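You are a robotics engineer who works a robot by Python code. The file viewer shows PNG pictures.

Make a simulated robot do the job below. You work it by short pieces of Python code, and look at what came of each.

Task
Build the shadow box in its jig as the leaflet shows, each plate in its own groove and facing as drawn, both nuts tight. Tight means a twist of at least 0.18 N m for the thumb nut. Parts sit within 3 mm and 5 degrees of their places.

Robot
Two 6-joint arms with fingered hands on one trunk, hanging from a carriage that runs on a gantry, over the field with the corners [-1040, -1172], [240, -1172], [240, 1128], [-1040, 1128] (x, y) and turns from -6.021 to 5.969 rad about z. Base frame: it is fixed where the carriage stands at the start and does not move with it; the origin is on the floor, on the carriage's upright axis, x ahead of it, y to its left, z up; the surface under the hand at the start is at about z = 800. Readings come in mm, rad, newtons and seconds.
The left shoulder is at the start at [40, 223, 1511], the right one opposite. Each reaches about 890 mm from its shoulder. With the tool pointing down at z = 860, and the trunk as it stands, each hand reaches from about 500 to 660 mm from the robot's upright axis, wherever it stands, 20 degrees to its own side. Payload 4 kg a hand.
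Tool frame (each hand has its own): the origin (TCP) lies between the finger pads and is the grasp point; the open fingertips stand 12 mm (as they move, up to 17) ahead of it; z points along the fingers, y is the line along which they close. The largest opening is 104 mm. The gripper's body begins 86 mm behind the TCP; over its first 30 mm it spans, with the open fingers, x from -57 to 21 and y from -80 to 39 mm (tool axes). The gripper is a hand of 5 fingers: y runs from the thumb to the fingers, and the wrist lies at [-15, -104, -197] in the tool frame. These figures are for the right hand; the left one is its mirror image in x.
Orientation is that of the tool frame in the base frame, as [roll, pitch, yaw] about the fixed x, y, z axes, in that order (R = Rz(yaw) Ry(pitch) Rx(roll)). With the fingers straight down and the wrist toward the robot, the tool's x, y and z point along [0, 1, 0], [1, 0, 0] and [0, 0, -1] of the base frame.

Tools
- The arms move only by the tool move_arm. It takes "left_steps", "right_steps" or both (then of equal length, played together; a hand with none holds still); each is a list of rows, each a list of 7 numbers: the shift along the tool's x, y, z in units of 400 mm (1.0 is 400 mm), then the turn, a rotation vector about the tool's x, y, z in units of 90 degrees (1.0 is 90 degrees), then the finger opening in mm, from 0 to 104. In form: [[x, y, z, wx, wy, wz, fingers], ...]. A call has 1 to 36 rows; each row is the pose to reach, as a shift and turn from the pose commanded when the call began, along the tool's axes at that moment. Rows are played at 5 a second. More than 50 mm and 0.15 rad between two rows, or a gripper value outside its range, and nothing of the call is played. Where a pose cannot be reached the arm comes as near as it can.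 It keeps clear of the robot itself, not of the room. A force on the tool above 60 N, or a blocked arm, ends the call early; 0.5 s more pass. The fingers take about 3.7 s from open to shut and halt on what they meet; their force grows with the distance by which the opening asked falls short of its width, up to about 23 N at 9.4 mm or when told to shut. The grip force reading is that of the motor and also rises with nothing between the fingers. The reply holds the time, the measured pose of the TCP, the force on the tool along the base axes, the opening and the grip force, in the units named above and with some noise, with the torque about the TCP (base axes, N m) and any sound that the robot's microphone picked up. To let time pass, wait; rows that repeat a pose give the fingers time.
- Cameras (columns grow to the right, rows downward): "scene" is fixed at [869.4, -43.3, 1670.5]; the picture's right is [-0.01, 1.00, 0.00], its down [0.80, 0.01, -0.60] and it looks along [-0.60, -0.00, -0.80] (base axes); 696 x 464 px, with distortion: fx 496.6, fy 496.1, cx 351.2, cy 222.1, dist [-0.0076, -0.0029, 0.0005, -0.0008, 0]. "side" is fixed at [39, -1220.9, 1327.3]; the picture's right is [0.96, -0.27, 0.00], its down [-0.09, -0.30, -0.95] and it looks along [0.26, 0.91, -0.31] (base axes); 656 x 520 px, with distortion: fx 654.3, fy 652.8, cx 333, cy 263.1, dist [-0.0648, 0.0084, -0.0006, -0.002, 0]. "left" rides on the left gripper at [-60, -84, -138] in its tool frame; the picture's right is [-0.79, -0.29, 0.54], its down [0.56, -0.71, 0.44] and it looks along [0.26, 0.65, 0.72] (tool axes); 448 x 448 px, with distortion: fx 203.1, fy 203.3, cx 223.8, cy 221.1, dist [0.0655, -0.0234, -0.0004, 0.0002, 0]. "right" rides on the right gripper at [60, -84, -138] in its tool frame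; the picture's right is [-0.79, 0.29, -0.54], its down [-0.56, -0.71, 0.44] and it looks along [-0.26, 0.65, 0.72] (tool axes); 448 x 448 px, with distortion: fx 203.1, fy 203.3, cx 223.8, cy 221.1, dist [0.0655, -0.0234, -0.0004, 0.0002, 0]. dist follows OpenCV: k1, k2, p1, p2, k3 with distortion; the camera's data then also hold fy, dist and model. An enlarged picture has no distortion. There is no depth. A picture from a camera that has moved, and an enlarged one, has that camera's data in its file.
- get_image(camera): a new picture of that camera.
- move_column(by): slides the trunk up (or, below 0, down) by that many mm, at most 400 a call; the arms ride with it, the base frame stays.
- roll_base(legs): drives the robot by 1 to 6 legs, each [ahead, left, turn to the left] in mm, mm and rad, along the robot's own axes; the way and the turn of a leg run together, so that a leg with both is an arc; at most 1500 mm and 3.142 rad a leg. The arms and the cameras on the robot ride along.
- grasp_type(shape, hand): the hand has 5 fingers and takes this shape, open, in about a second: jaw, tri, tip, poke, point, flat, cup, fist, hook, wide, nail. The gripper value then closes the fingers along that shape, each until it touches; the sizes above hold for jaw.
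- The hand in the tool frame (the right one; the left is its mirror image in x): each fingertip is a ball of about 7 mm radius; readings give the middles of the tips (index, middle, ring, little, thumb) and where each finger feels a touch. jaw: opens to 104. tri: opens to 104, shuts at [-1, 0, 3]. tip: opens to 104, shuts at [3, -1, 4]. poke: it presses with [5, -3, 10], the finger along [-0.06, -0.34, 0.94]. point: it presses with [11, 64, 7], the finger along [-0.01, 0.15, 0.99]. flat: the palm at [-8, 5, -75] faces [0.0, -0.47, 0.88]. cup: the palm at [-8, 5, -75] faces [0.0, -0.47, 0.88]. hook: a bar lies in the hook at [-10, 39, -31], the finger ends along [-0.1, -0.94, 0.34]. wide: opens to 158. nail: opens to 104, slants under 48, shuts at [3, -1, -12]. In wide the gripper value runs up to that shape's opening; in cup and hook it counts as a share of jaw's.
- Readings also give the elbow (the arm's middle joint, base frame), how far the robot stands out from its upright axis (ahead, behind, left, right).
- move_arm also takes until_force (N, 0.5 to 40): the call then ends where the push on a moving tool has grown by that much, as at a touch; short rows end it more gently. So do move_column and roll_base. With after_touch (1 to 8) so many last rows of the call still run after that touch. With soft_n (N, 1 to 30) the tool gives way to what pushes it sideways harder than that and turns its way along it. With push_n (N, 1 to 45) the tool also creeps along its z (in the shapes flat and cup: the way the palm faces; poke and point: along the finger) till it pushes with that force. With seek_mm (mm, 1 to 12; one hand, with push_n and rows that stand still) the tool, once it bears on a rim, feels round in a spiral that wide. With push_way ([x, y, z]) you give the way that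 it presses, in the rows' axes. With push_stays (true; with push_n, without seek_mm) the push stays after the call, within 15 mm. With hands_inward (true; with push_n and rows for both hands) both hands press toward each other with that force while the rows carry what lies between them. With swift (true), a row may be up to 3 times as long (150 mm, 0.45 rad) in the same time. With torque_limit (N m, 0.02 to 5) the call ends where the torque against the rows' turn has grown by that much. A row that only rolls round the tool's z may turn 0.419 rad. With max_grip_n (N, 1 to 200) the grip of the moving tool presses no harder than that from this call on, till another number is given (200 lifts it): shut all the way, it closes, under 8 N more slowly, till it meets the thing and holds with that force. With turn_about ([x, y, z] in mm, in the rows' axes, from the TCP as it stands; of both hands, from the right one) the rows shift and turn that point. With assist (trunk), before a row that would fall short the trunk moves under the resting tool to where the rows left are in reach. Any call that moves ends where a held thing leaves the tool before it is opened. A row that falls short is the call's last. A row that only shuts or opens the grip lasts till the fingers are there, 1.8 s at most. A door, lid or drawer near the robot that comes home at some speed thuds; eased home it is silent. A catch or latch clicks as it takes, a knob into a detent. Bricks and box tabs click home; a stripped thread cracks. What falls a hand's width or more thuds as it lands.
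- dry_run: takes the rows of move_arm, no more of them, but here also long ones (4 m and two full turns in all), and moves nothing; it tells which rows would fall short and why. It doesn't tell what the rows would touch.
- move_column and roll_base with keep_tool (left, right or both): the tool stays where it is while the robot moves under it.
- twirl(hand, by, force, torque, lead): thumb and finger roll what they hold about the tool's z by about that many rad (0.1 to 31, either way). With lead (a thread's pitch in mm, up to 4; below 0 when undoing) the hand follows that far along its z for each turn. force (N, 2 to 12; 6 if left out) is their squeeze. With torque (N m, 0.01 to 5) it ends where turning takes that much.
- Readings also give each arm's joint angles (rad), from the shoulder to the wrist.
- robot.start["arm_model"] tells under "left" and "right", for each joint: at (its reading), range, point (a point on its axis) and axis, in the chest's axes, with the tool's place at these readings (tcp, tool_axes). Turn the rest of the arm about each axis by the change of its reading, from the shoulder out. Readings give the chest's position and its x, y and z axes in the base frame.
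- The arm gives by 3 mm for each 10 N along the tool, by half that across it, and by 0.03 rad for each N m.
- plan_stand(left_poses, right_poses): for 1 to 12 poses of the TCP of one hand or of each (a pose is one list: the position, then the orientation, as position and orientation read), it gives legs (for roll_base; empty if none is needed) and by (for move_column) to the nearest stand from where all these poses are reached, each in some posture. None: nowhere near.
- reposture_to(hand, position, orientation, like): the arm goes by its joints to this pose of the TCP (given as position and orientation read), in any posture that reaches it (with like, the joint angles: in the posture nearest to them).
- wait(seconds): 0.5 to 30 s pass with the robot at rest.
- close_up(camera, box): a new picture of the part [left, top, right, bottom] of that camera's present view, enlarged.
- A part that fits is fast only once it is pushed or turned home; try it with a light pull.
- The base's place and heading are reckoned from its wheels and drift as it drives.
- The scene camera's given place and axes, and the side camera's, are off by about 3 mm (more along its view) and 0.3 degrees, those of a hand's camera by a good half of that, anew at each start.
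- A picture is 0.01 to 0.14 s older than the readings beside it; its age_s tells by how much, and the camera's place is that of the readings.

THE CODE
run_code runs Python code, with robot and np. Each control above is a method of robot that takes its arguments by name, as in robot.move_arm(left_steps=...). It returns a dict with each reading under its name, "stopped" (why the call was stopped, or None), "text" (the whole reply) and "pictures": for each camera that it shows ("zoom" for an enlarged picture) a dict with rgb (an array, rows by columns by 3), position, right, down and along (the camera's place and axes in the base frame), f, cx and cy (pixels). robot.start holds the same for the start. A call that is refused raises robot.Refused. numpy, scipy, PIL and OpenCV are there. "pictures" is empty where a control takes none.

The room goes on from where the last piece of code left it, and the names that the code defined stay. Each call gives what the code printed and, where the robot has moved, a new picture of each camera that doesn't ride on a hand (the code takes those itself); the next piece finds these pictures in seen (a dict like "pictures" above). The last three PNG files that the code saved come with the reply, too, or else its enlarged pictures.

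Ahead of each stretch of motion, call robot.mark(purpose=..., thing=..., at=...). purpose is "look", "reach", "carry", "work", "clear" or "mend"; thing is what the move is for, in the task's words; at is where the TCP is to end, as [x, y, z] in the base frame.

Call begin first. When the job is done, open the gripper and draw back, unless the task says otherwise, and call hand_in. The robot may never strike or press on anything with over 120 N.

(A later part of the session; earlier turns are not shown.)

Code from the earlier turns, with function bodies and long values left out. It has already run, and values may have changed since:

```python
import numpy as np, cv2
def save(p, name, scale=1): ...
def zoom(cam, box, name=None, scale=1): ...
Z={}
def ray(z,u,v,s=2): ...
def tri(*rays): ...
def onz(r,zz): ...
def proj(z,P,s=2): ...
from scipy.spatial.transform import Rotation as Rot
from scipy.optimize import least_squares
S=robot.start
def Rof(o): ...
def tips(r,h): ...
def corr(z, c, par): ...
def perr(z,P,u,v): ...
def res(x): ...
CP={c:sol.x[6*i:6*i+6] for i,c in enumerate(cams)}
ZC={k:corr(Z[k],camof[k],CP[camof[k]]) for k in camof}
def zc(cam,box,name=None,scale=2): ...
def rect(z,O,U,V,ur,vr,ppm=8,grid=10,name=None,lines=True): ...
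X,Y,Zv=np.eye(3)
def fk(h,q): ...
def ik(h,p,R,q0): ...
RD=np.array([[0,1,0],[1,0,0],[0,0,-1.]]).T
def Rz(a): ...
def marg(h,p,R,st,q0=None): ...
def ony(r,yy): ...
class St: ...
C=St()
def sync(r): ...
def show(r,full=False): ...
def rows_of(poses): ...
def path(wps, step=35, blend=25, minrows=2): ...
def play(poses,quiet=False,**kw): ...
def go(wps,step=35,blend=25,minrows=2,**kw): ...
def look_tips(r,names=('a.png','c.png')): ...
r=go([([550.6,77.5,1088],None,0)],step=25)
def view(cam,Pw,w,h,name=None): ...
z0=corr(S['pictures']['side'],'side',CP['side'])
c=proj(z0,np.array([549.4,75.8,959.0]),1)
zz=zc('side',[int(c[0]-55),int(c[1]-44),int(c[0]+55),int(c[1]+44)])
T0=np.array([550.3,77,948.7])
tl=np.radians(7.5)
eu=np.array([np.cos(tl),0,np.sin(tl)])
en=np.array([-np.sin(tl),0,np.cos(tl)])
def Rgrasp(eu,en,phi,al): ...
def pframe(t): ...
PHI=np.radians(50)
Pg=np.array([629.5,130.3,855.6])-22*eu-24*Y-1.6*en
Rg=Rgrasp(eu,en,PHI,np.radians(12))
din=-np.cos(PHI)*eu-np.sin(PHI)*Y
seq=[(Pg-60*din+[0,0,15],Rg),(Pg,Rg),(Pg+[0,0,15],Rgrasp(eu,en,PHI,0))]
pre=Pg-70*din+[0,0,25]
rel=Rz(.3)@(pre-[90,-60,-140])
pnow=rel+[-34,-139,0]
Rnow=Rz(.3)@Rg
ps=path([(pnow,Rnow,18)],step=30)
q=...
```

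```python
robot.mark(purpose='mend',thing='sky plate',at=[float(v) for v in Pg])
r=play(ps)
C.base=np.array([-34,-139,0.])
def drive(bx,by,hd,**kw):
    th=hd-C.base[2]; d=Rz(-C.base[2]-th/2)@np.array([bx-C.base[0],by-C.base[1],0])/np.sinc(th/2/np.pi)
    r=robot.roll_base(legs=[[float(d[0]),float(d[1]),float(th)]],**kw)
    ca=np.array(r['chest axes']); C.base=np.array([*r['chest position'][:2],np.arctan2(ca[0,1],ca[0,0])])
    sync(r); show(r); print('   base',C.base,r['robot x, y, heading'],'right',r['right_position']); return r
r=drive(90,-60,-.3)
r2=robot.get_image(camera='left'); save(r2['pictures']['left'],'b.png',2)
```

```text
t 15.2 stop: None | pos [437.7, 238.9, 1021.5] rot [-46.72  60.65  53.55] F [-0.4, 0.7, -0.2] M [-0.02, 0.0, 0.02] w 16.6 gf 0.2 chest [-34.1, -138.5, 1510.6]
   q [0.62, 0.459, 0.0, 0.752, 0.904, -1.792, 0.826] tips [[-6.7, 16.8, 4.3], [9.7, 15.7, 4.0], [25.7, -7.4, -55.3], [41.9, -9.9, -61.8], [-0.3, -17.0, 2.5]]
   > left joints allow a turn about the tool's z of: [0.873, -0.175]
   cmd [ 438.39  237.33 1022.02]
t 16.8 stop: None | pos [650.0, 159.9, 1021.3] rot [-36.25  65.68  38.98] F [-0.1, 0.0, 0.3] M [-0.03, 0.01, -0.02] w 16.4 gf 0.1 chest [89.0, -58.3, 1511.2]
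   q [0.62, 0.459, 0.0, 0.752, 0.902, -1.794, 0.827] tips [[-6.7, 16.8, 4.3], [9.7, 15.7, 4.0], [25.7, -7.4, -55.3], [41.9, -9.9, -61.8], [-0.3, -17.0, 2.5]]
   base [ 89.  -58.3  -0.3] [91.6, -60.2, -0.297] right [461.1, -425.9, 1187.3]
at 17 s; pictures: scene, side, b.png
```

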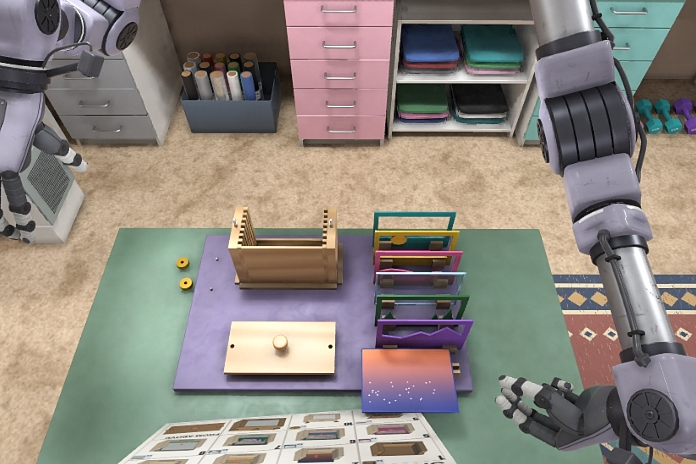

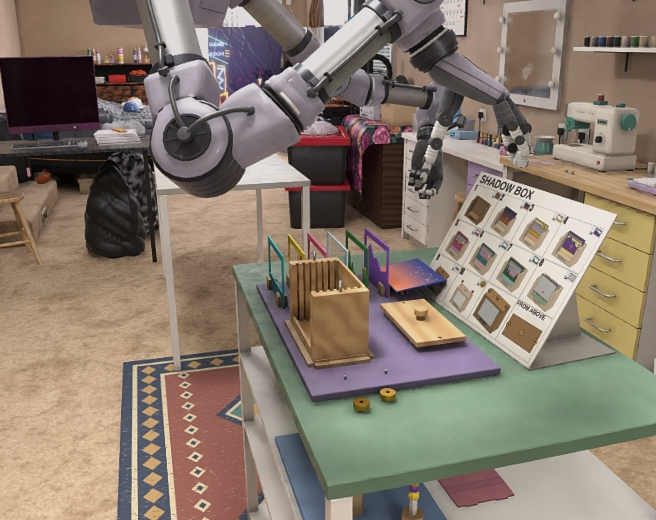

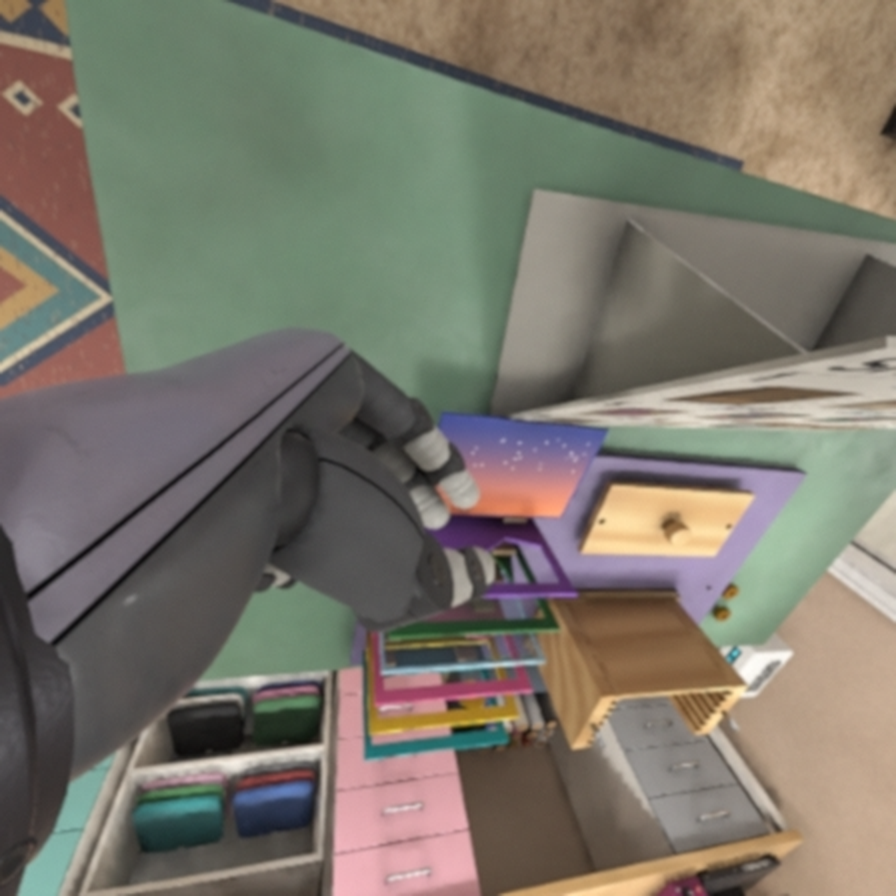

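```python
r=robot.move_column(by=-140); show(r); sync(r)
look_tips(r)
r2=robot.get_image(camera='left'); save(r2['pictures']['left'],'b.png',2)
```

```text
t 19.1 stop: None | pos [653.1, 160.4, 882.6] rot [-36.16  65.78  38.9 ] F [-0.7, 0.3, 0.0] M [0.01, -0.02, 0.01] w 16.4 gf 0.1 chest [90.3, -58.2, 1370.8]
   q [0.62, 0.459, 0.0, 0.757, 0.904, -1.798, 0.831] tips [[-6.7, 16.8, 4.3], [9.7, 15.7, 4.0], [25.7, -7.4, -55.3], [41.9, -9.9, -61.8], [-0.3, -17.0, 2.5]]
at 19 s; pictures: scene, side, a.png, c.png, b.png
```

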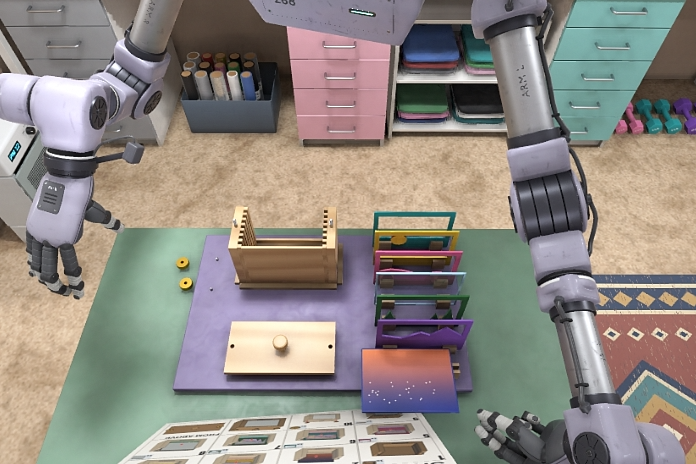

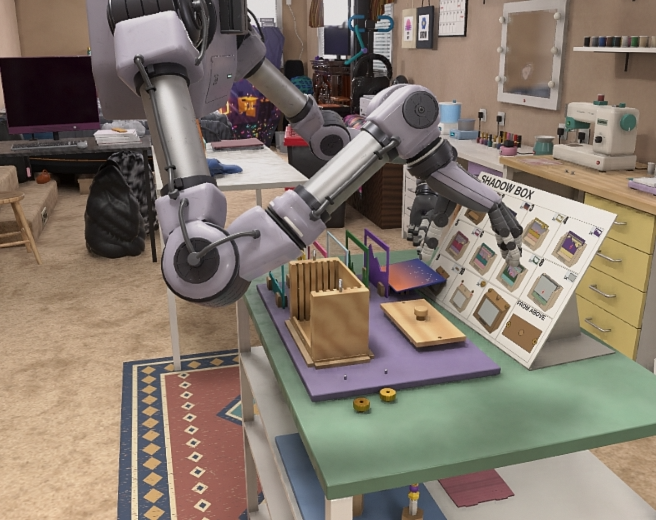

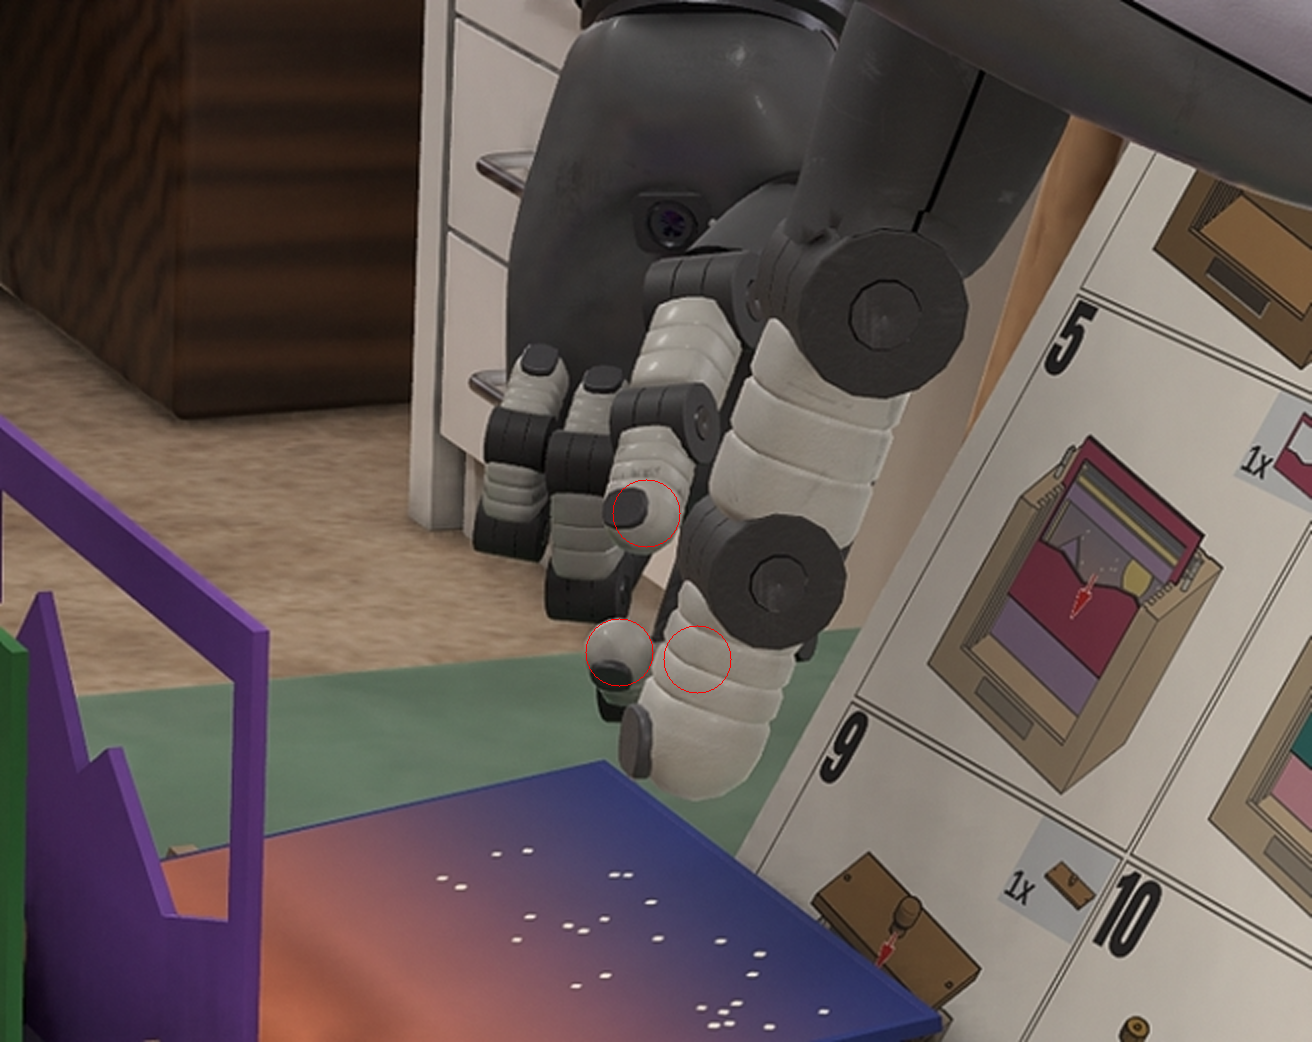

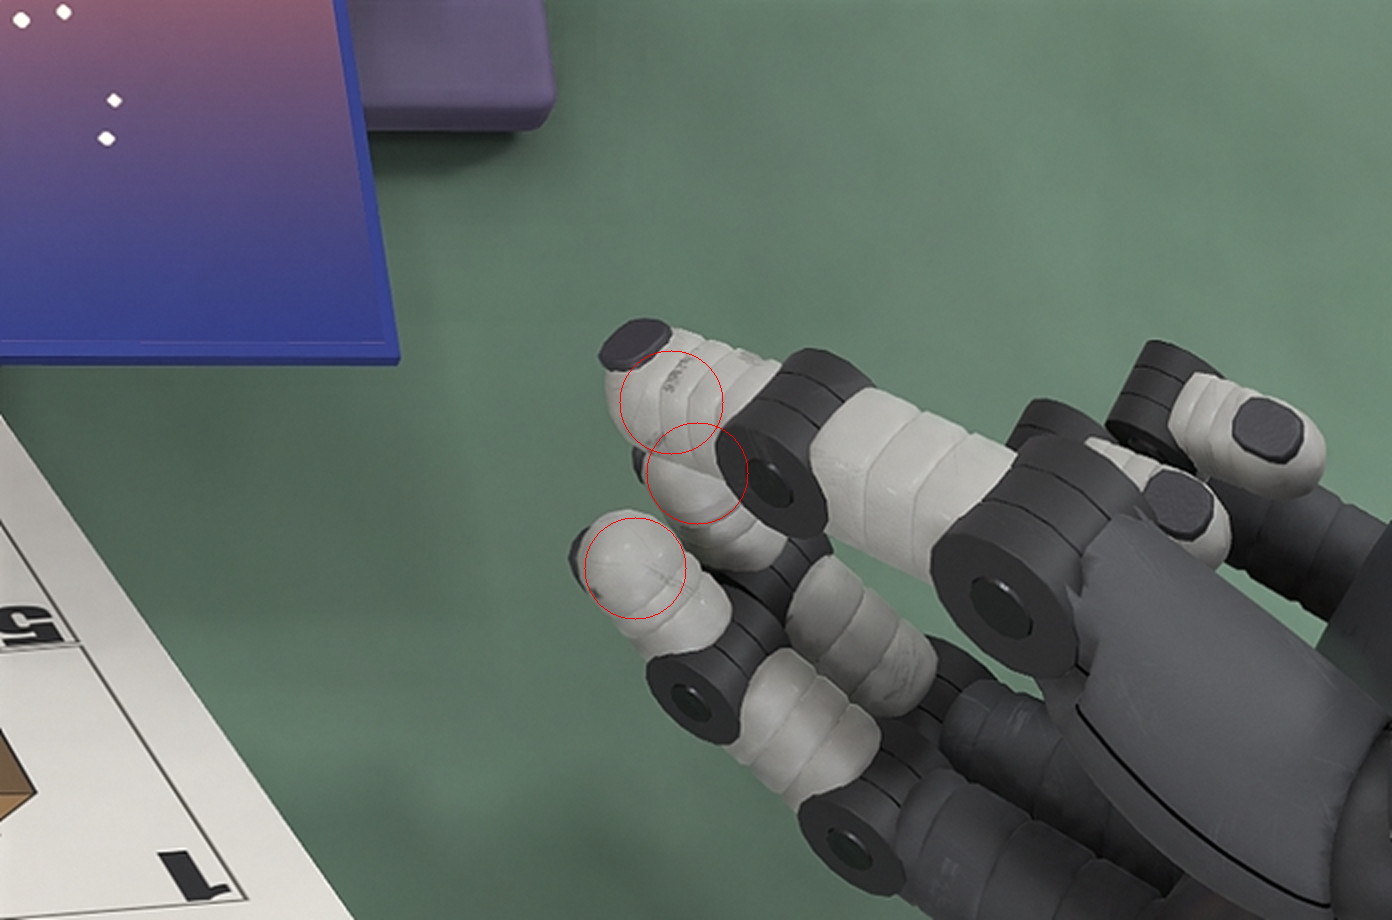

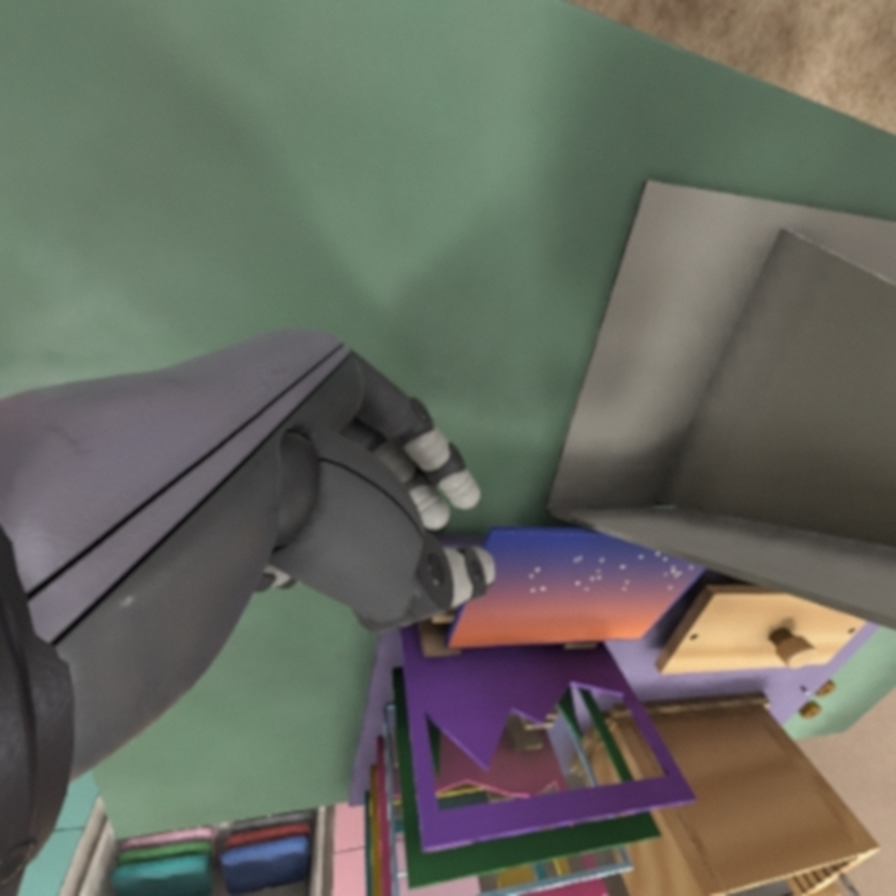

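```python
C.p=np.array([652.0,160.0,882.2])
r=go([(Pg-50*din+2*en,Rg,18),(Pg+2*en,Rg,18)],step=10,blend=4,until_force=3)
look_tips(r)
z=zc('left',[170,190,340,360],'b.png')
```

```text
t 23.5 stop: None | pos [606.6, 105.8, 852.2] rot [-36.11  65.74  38.87] F [-0.6, 0.1, -0.8] M [0.02, -0.01, 0.01] w 16.4 gf 0.0 chest [90.0, -58.2, 1370.8]
   q [0.386, 0.389, 0.0, 1.098, 0.944, -1.778, 1.007] tips [[-6.7, 16.8, 4.3], [9.7, 15.7, 4.0], [25.7, -7.4, -55.3], [41.9, -9.9, -61.8], [-0.3, -17.0, 2.5]]
   > left joints allow a turn about the tool's z of: [1.222, -0.524]
   cmd [607.64 106.3  853.13]
at 23 s; pictures: scene, side, a.png, c.png, b.png
```

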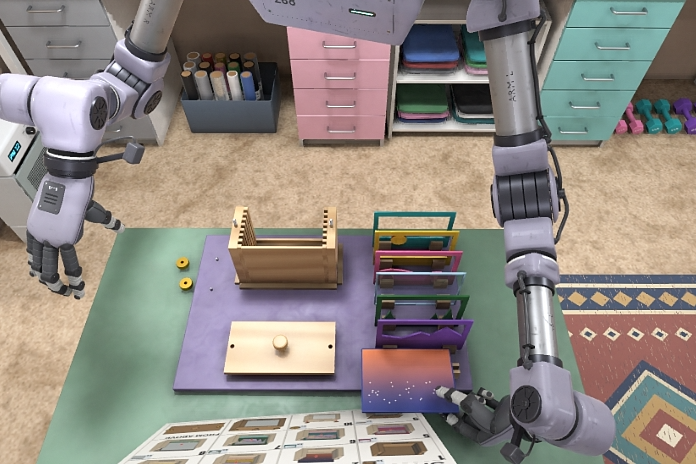

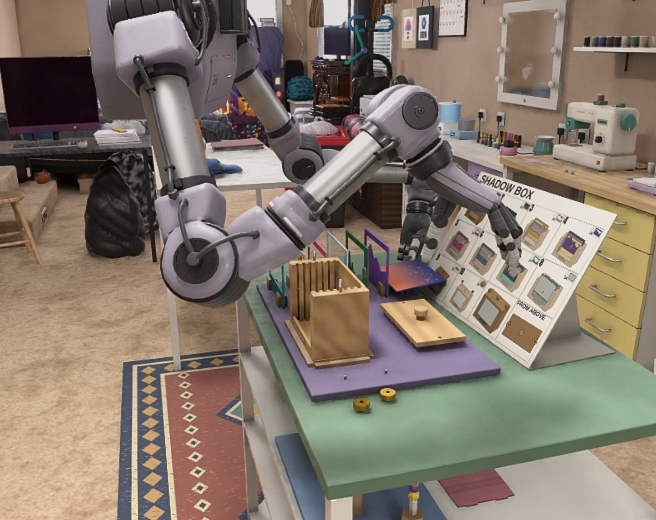

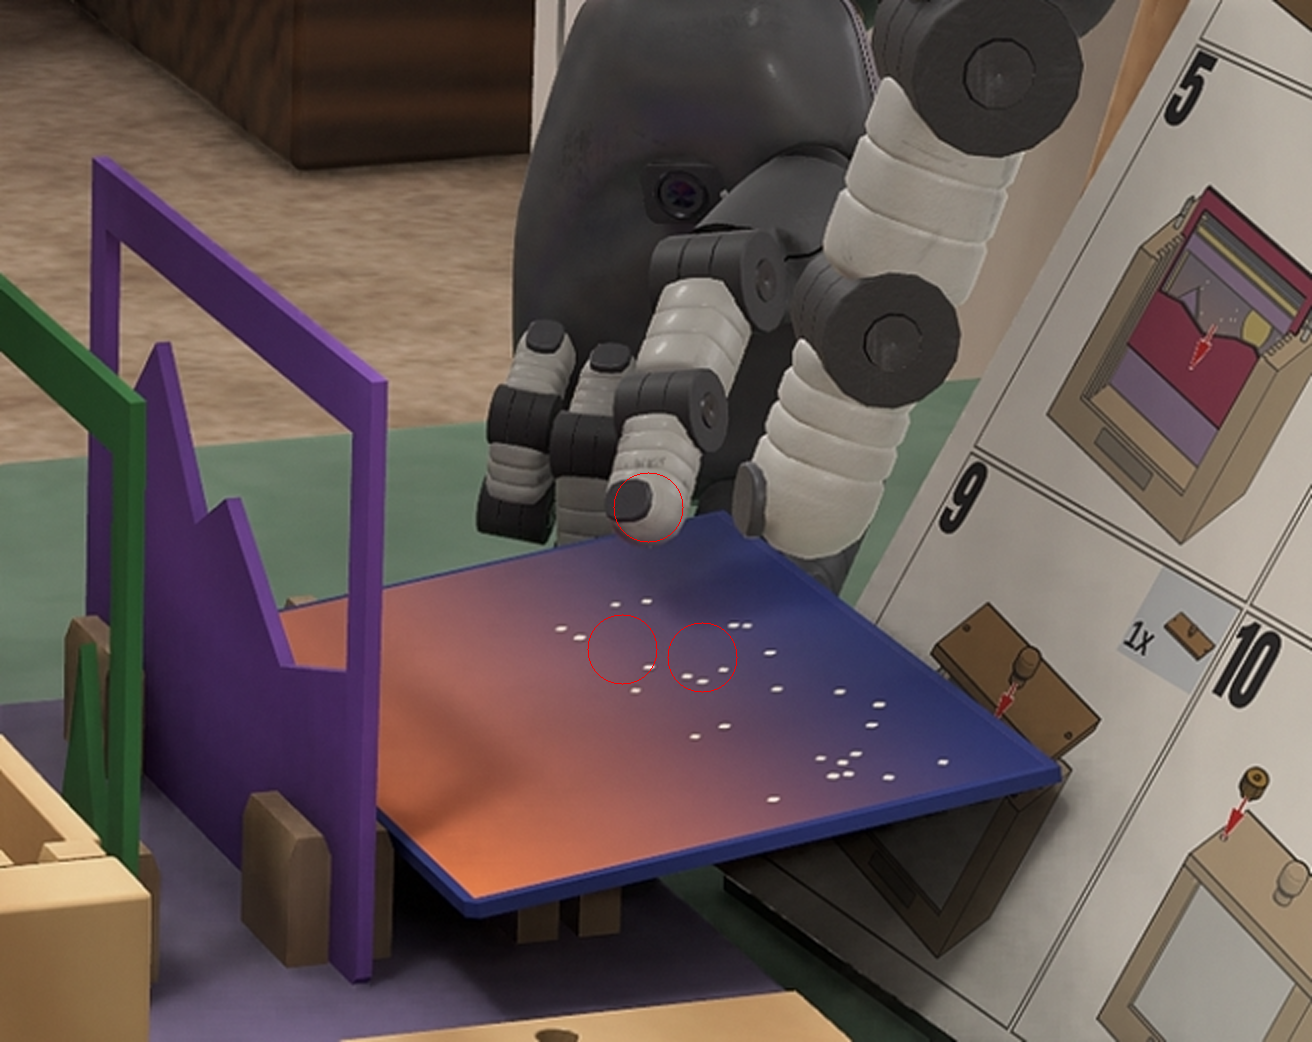

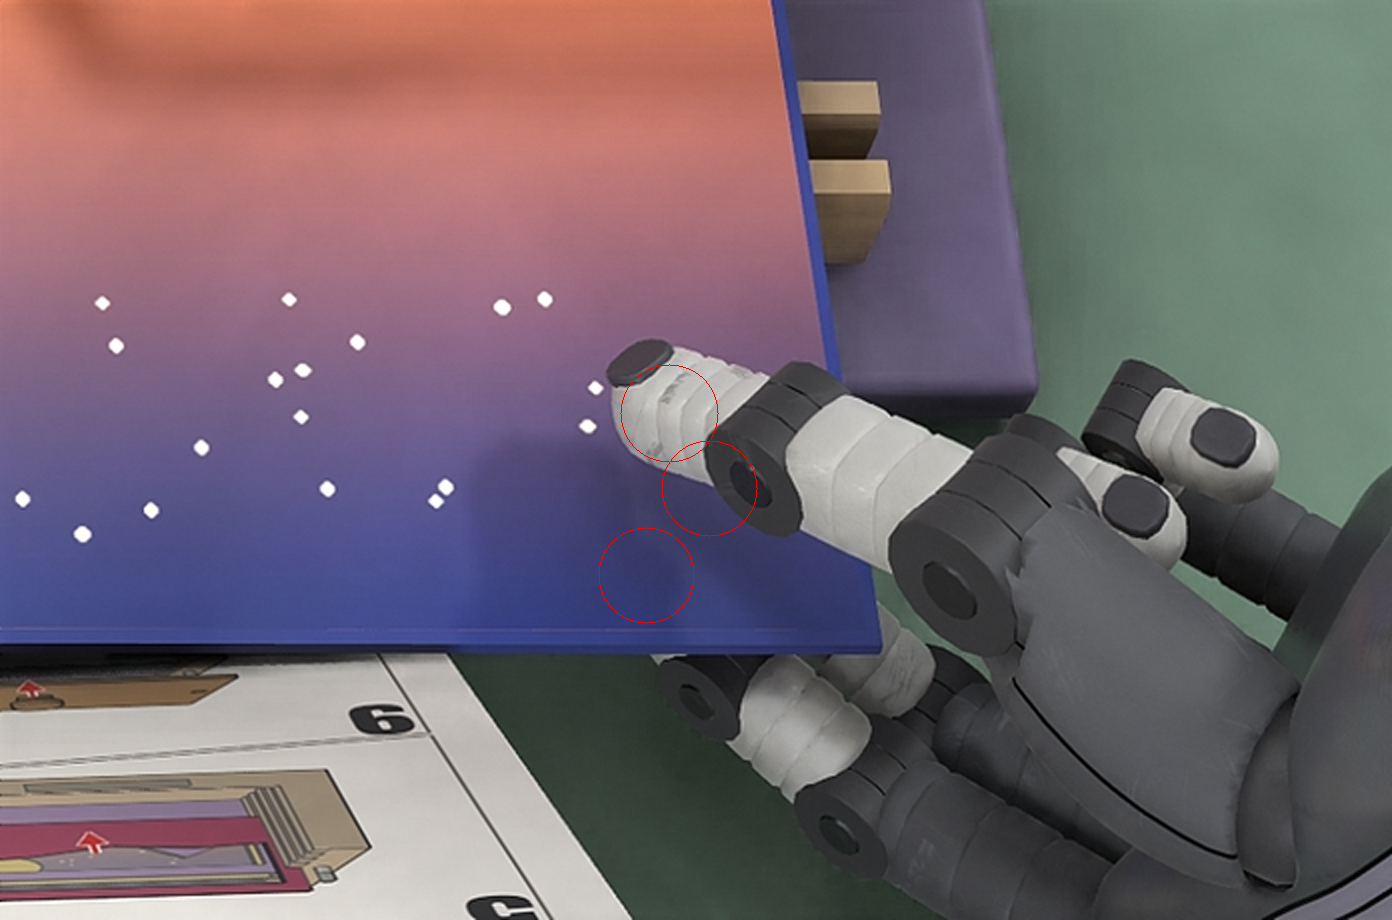

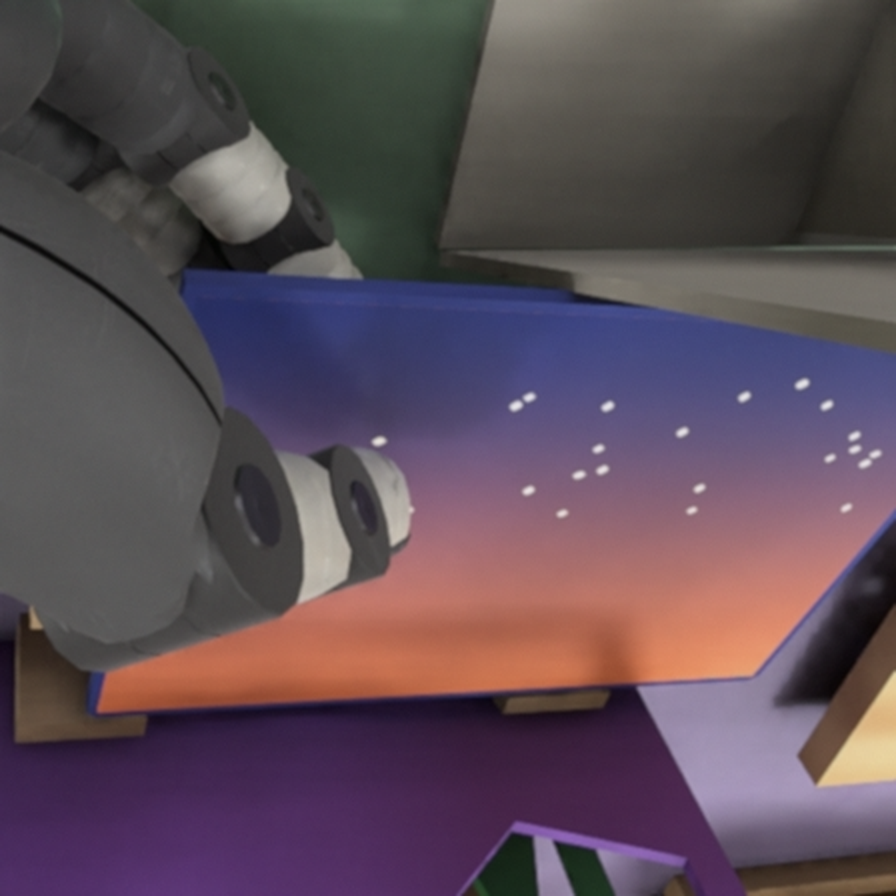

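```python
# plate frame: origin at middle of top edge (mid thickness); axes: x = back normal, y = width, z = up
O_f=np.array([629.5,52.26,855.65])-1.6*en; R_f=np.array([-en,Y,eu]).T
def onplane(r,p0,n):
    o,d=r; return o+d*((p0-o)@n)/(d@n)
def blobs(z,thr=40):
    g=np.asarray(z['rgb']).astype(np.float32)[...,1]
    th=cv2.morphologyEx(g,cv2.MORPH_TOPHAT,cv2.getStructuringElement(cv2.MORPH_ELLIPSE,(15,15)))
    n,lab,stt,cen=cv2.connectedComponentsWithStats((th>thr).astype(np.uint8))
    out=[]
    for i in range(1,n):
        if 2<=stt[i,4]<=110 and max(stt[i,2],stt[i,3])<16:
            ys,xs=np.nonzero(lab==i); w=th[ys,xs]; out.append([xs@w/w.sum(),ys@w/w.sum()])
    return np.array(out)
sp=[(252,500),(461,497),(473,535),(621,494),(680,531),(633,555),(610,564),(632,595),(805,501),(841,494),(885,571),(879,604),(756,656),(747,668),(654,658),(546,622),(503,676),(444,696),(392,666),(251,687),(243,622),(324,620),(309,598),(332,583),(279,575),(275,591)]
STAR=np.array([R_f.T@(onplane(ray(ZC['f2'],*p),O_f+1.65*en,en)-O_f) for p in sp])
def fit_stars(zs,O,R,tol=(14,7,3,2)):
    B=[blobs(z) for z in zs]
    for t in tol:
        M=[]
        for z,b in zip(zs,B):
            pr=proj(z,O+STAR@R.T,1)
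            if t==tol[0]:
                d=(b[None]-pr[:,None]).reshape(-1,2); d=d[np.linalg.norm(d,axis=1)<70]
                sc=[np.exp(-np.min(np.linalg.norm(b[None]-(pr+o)[:,None],axis=2),1)**2/18).sum() for o in d]; pr=pr+d[np.argmax(sc)]
            D=np.linalg.norm(b[None]-pr[:,None],axis=2); j=D.argmin(1); ok=D.min(1)<t; M.append((z,STAR[ok],b[j[ok]]))
        f=lambda x:np.concatenate([(proj(z,O+x[:3]+s@(Rot.from_rotvec(x[3:]).as_matrix()@R).T,1)-b).ravel() for z,s,b in M if len(s)])
        s=least_squares(f,np.zeros(6),loss='soft_l1',f_scale=.5,x_scale=[1,1,1,.01,.01,.01]); O=O+s.x[:3]; R=Rot.from_rotvec(s.x[3:]).as_matrix()@R
    print('   stars',[len(m[1]) for m in M],'rms',round(np.sqrt(np.mean(s.fun**2)),2))
    return O,R
def hand_zoom(box,name=None):
    # hand camera picture in the tool frame
    z=dict(zoom('left',box,name,2)); L=Z['L1']; R0=Rof(S['left_orientation'])
    z['position']=np.array([-60,-84,-138.]); z['right'],z['down'],z['along']=R0.T@L['right'],R0.T@L['down'],R0.T@L['along']
    return corr(z,'left',CP['left'])
def inhand(Oh,Rh,name='b.png'):
    Oh,Rh=fit_stars([hand_zoom([190,190,370,370],name)],Oh,Rh)
    print('   TCP in plate',Rh.T@(-Oh),'plate normal in tool',Rh[:,0].round(3).tolist(),'phi',round(np.degrees(np.arctan2(-Rh[0,2],-Rh[2,2])),2)); return Oh,Rh
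Oh,Rh=inhand(C.R.T@(O_f-C.p),C.R.T@R_f)
R1=Rgrasp(eu,en,PHI,np.radians(4))
ps=path([(Pg+5*en,R1,0)],step=10,minrows=3); ps+=[ps[-1]]*2
r=play(ps,max_grip_n=12)
Oh,Rh=inhand(C.R.T@(O_f+5*en-C.p),C.R.T@R_f)
r=robot.wait(seconds=1.5); show(r)
Oh,Rh=inhand(Oh,Rh)
look_tips(r)
```

```text
stars [19] rms 0.12
   TCP in plate [ -0.32  53.79 -23.33] plate normal in tool [0.005, 0.978, 0.209] phi 50.66
t 25.1 stop: None | pos [605.8, 106.3, 855.7] rot [-39.1   73.02  36.88] F [-0.1, -0.1, 0.0] M [0.02, -0.04, 0.01] w 0.1 gf 12.2 chest [90.2, -58.2, 1370.8]
   q [0.497, 0.391, 0.0, 0.86, 1.005, -1.815, 0.899] tips [[-6.1, 6.5, 4.1], [9.4, 6.2, 3.1], [25.6, -7.6, -62.0], [42.4, -10.3, -66.3], [0.8, -7.1, 2.8]]
   > left_mean force: [0.21, 0.07, -0.15]
   > left_touch: [[-5.6, 1.2, 3.8], [10.1, 0.9, 2.9], -, -, [0.5, -1.9, 2.9]]
   > right_mean force: [-0.16, 0.0, 0.44]
   > left joints allow a turn about the tool's z of: [1.047, -0.349]
   cmd [607.24 106.3  856.1 ]
   stars [16] rms 0.14
   TCP in plate [  1.18  53.79 -23.55] plate normal in tool [-0.016, 1.0, 0.027] phi 50.06
t 26.6 stop: None | pos [605.6, 106.4, 855.6] rot [-39.1   73.02  36.88] F [0.3, 0.5, 0.8] M [0.01, 0.02, 0.0] w 0.1 gf 11.7 chest [90.2, -58.2, 1370.8]
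   q [0.497, 0.391, 0.0, 0.86, 1.005, -1.815, 0.899] tips [[-6.1, 6.5, 4.1], [9.4, 6.2, 3.1], [27.3, -4.7, -65.5], [42.5, -6.8, -69.7], [0.8, -7.1, 2.8]]
   > left_mean force: [0.02, 0.03, 0.0]
   > left_touch: [[-5.9, 1.0, 3.6], [10.7, 1.4, 2.8], -, -, [0.0, -1.9, 3.1]]
   > right_mean force: [-0.08, 0.04, -0.08]
   stars [18] rms 0.14
   TCP in plate [  1.17  53.79 -23.48] plate normal in tool [-0.016, 1.0, 0.027] phi 49.93
at 27 s; pictures: scene, side, b.png, a.png, c.png
```

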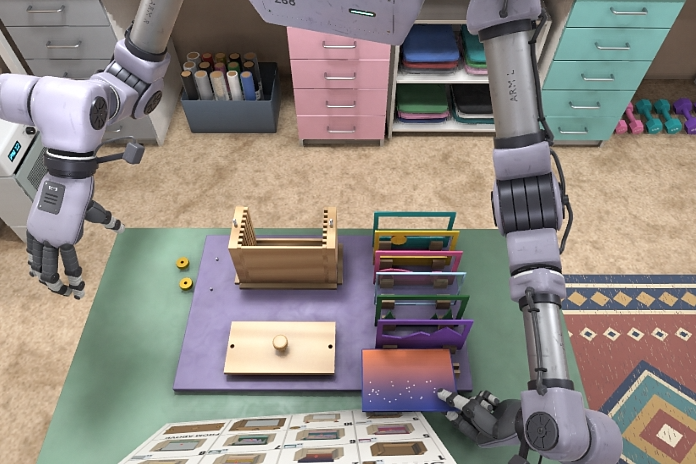

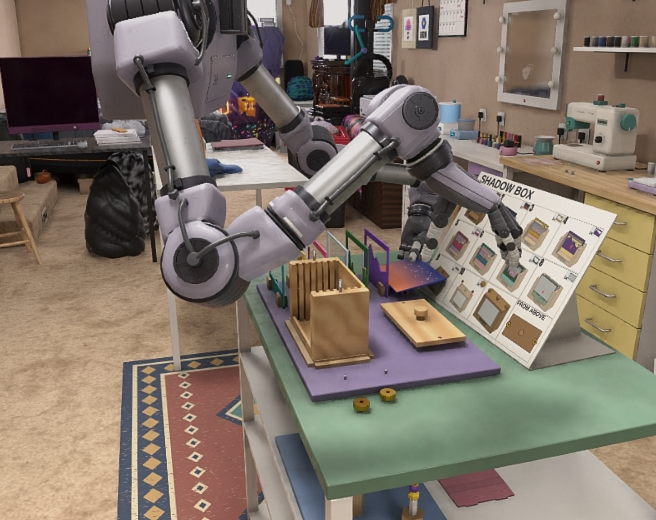

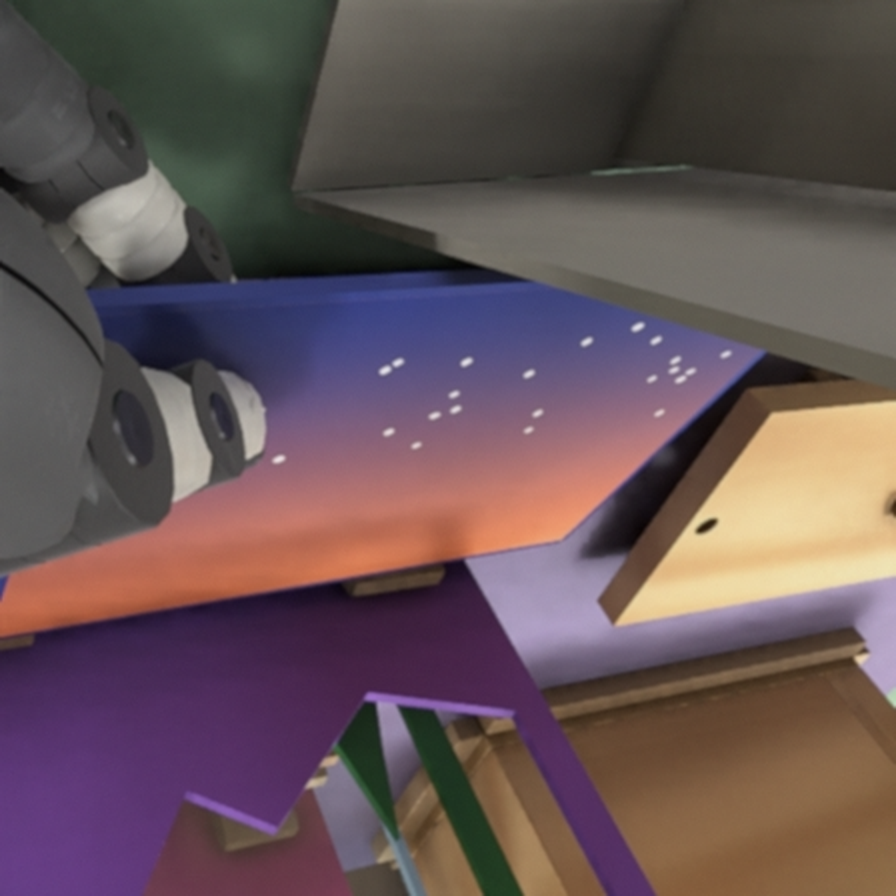

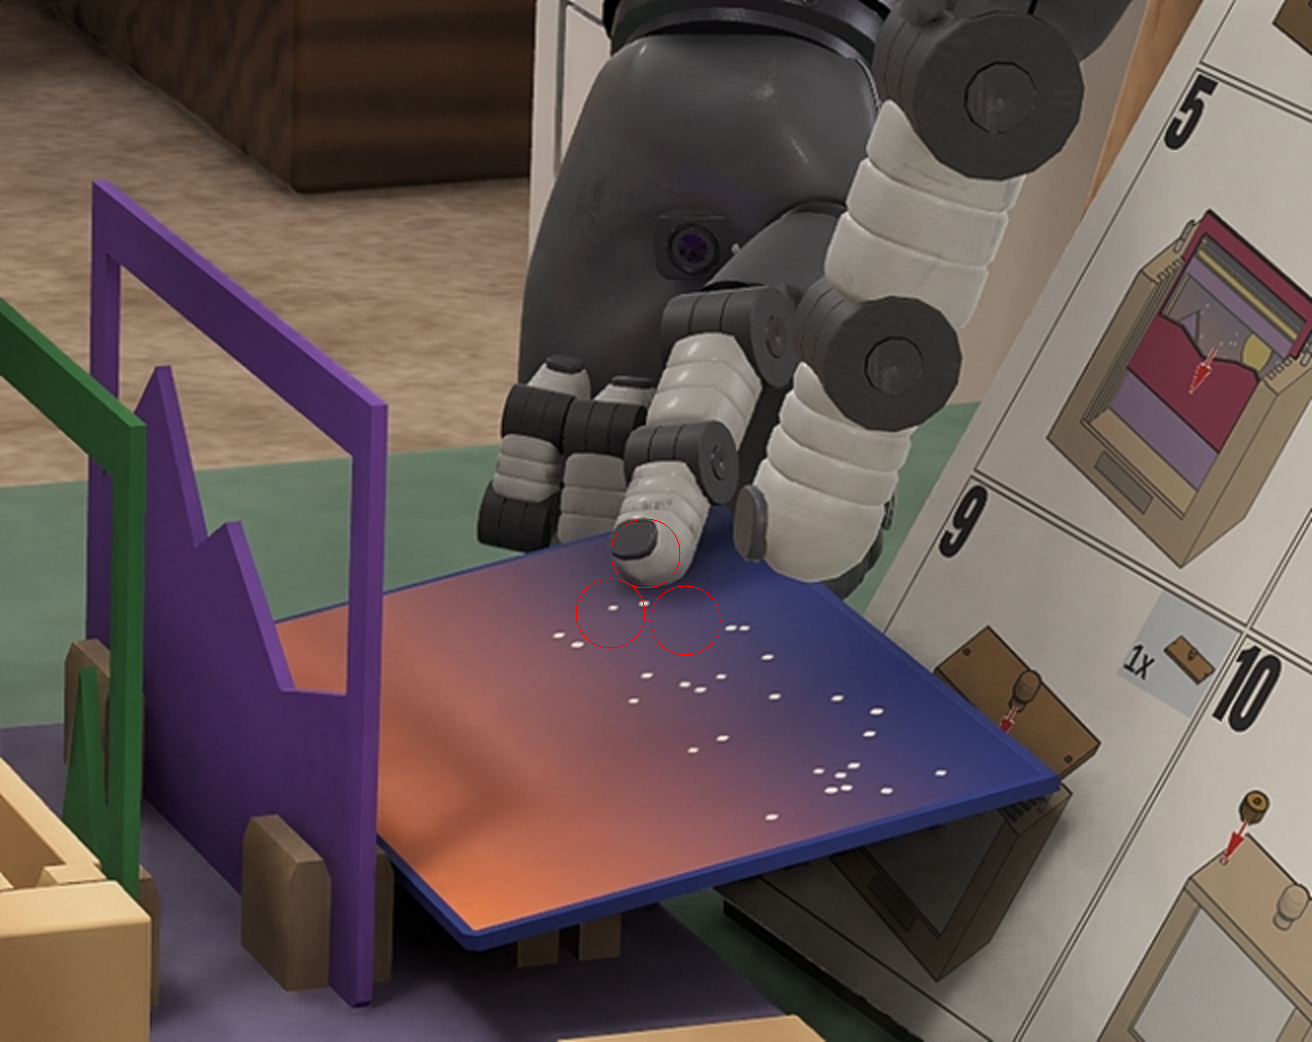

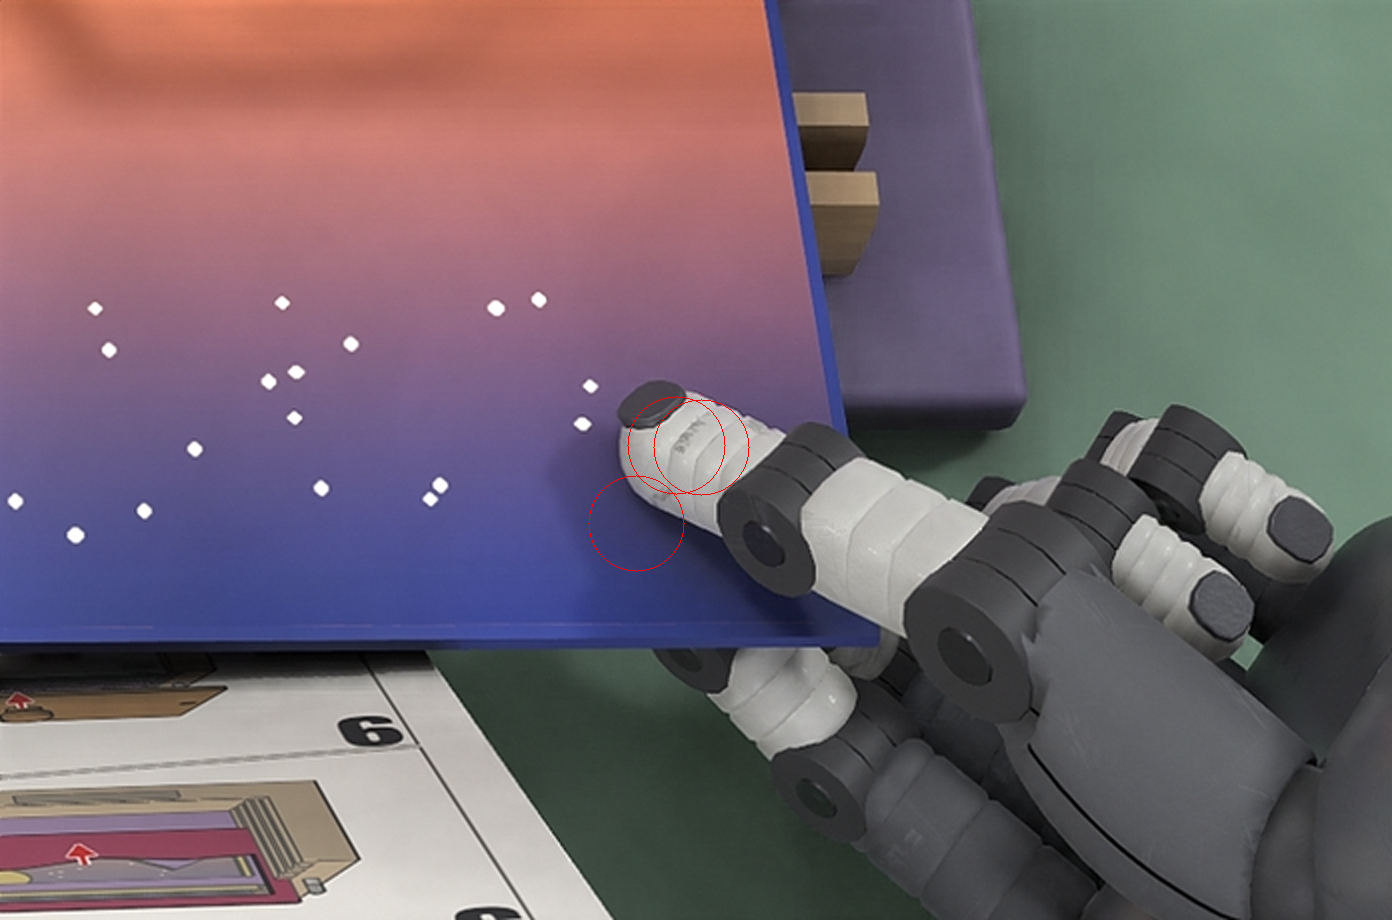

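```python
def world(Oh,Rh,names=('a.png','c.png')):
    O=C.p+C.R@Oh; R=C.R@Rh; c=O-50*R[:,2]
    zs=[view('side',c,55,44,names[0]),view('scene',c,70,46,names[1])]
    use=[z for z in zs if (z['position']-c)@(-R[:,0])/np.linalg.norm(z['position']-c)>.12]
    if len(use)==2: O,R=fit_stars(use,O,R)
    print('   corners',[ (O+R@np.array([0,a,b])).round(1).tolist() for a,b in((78,0),(-78,0),(78,-115),(-78,-115))]); return O,R
u,n=pframe(12)
r=go([(C.p+[0,0,22],Rgrasp(u,n,PHI,np.radians(3)),0)],step=5)
Oh,Rh=inhand(Oh,Rh); Ow,Rw=world(Oh,Rh)
```

```text
t 28.3 stop: None | pos [607.3, 106.9, 876.5] rot [-40.74  70.14  34.72] F [0.2, -0.9, 0.1] M [-0.01, 0.0, -0.03] w 0.1 gf 12.3 chest [90.2, -58.1, 1370.8]
   q [0.408, 0.431, 0.0, 1.073, 1.093, -1.827, 0.977] tips [[-6.1, 6.5, 4.1], [9.4, 6.2, 3.1], [27.3, -4.7, -65.5], [42.5, -6.8, -69.7], [0.8, -7.1, 2.8]]
   > left_touch: [[-6.2, 1.4, 4.2], [9.8, 1.3, 3.1], -, -, [0.0, -2.4, 2.6]]
   > left joints allow a turn about the tool's z of: [1.222, -0.349]
   cmd [607.24 106.3  878.1 ]
   stars [17] rms 0.11
   TCP in plate [  1.38  53.71 -23.71] plate normal in tool [-0.009, 1.0, -0.016] phi 51.34
   stars [24, 26] rms 0.2
   corners [[629.4, 130.4, 885.7], [627.6, -25.5, 878.2], [518.2, 133.0, 856.5], [516.4, -22.8, 849.0]]
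at 28 s; pictures: scene, side, b.png, a.png, c.png
```

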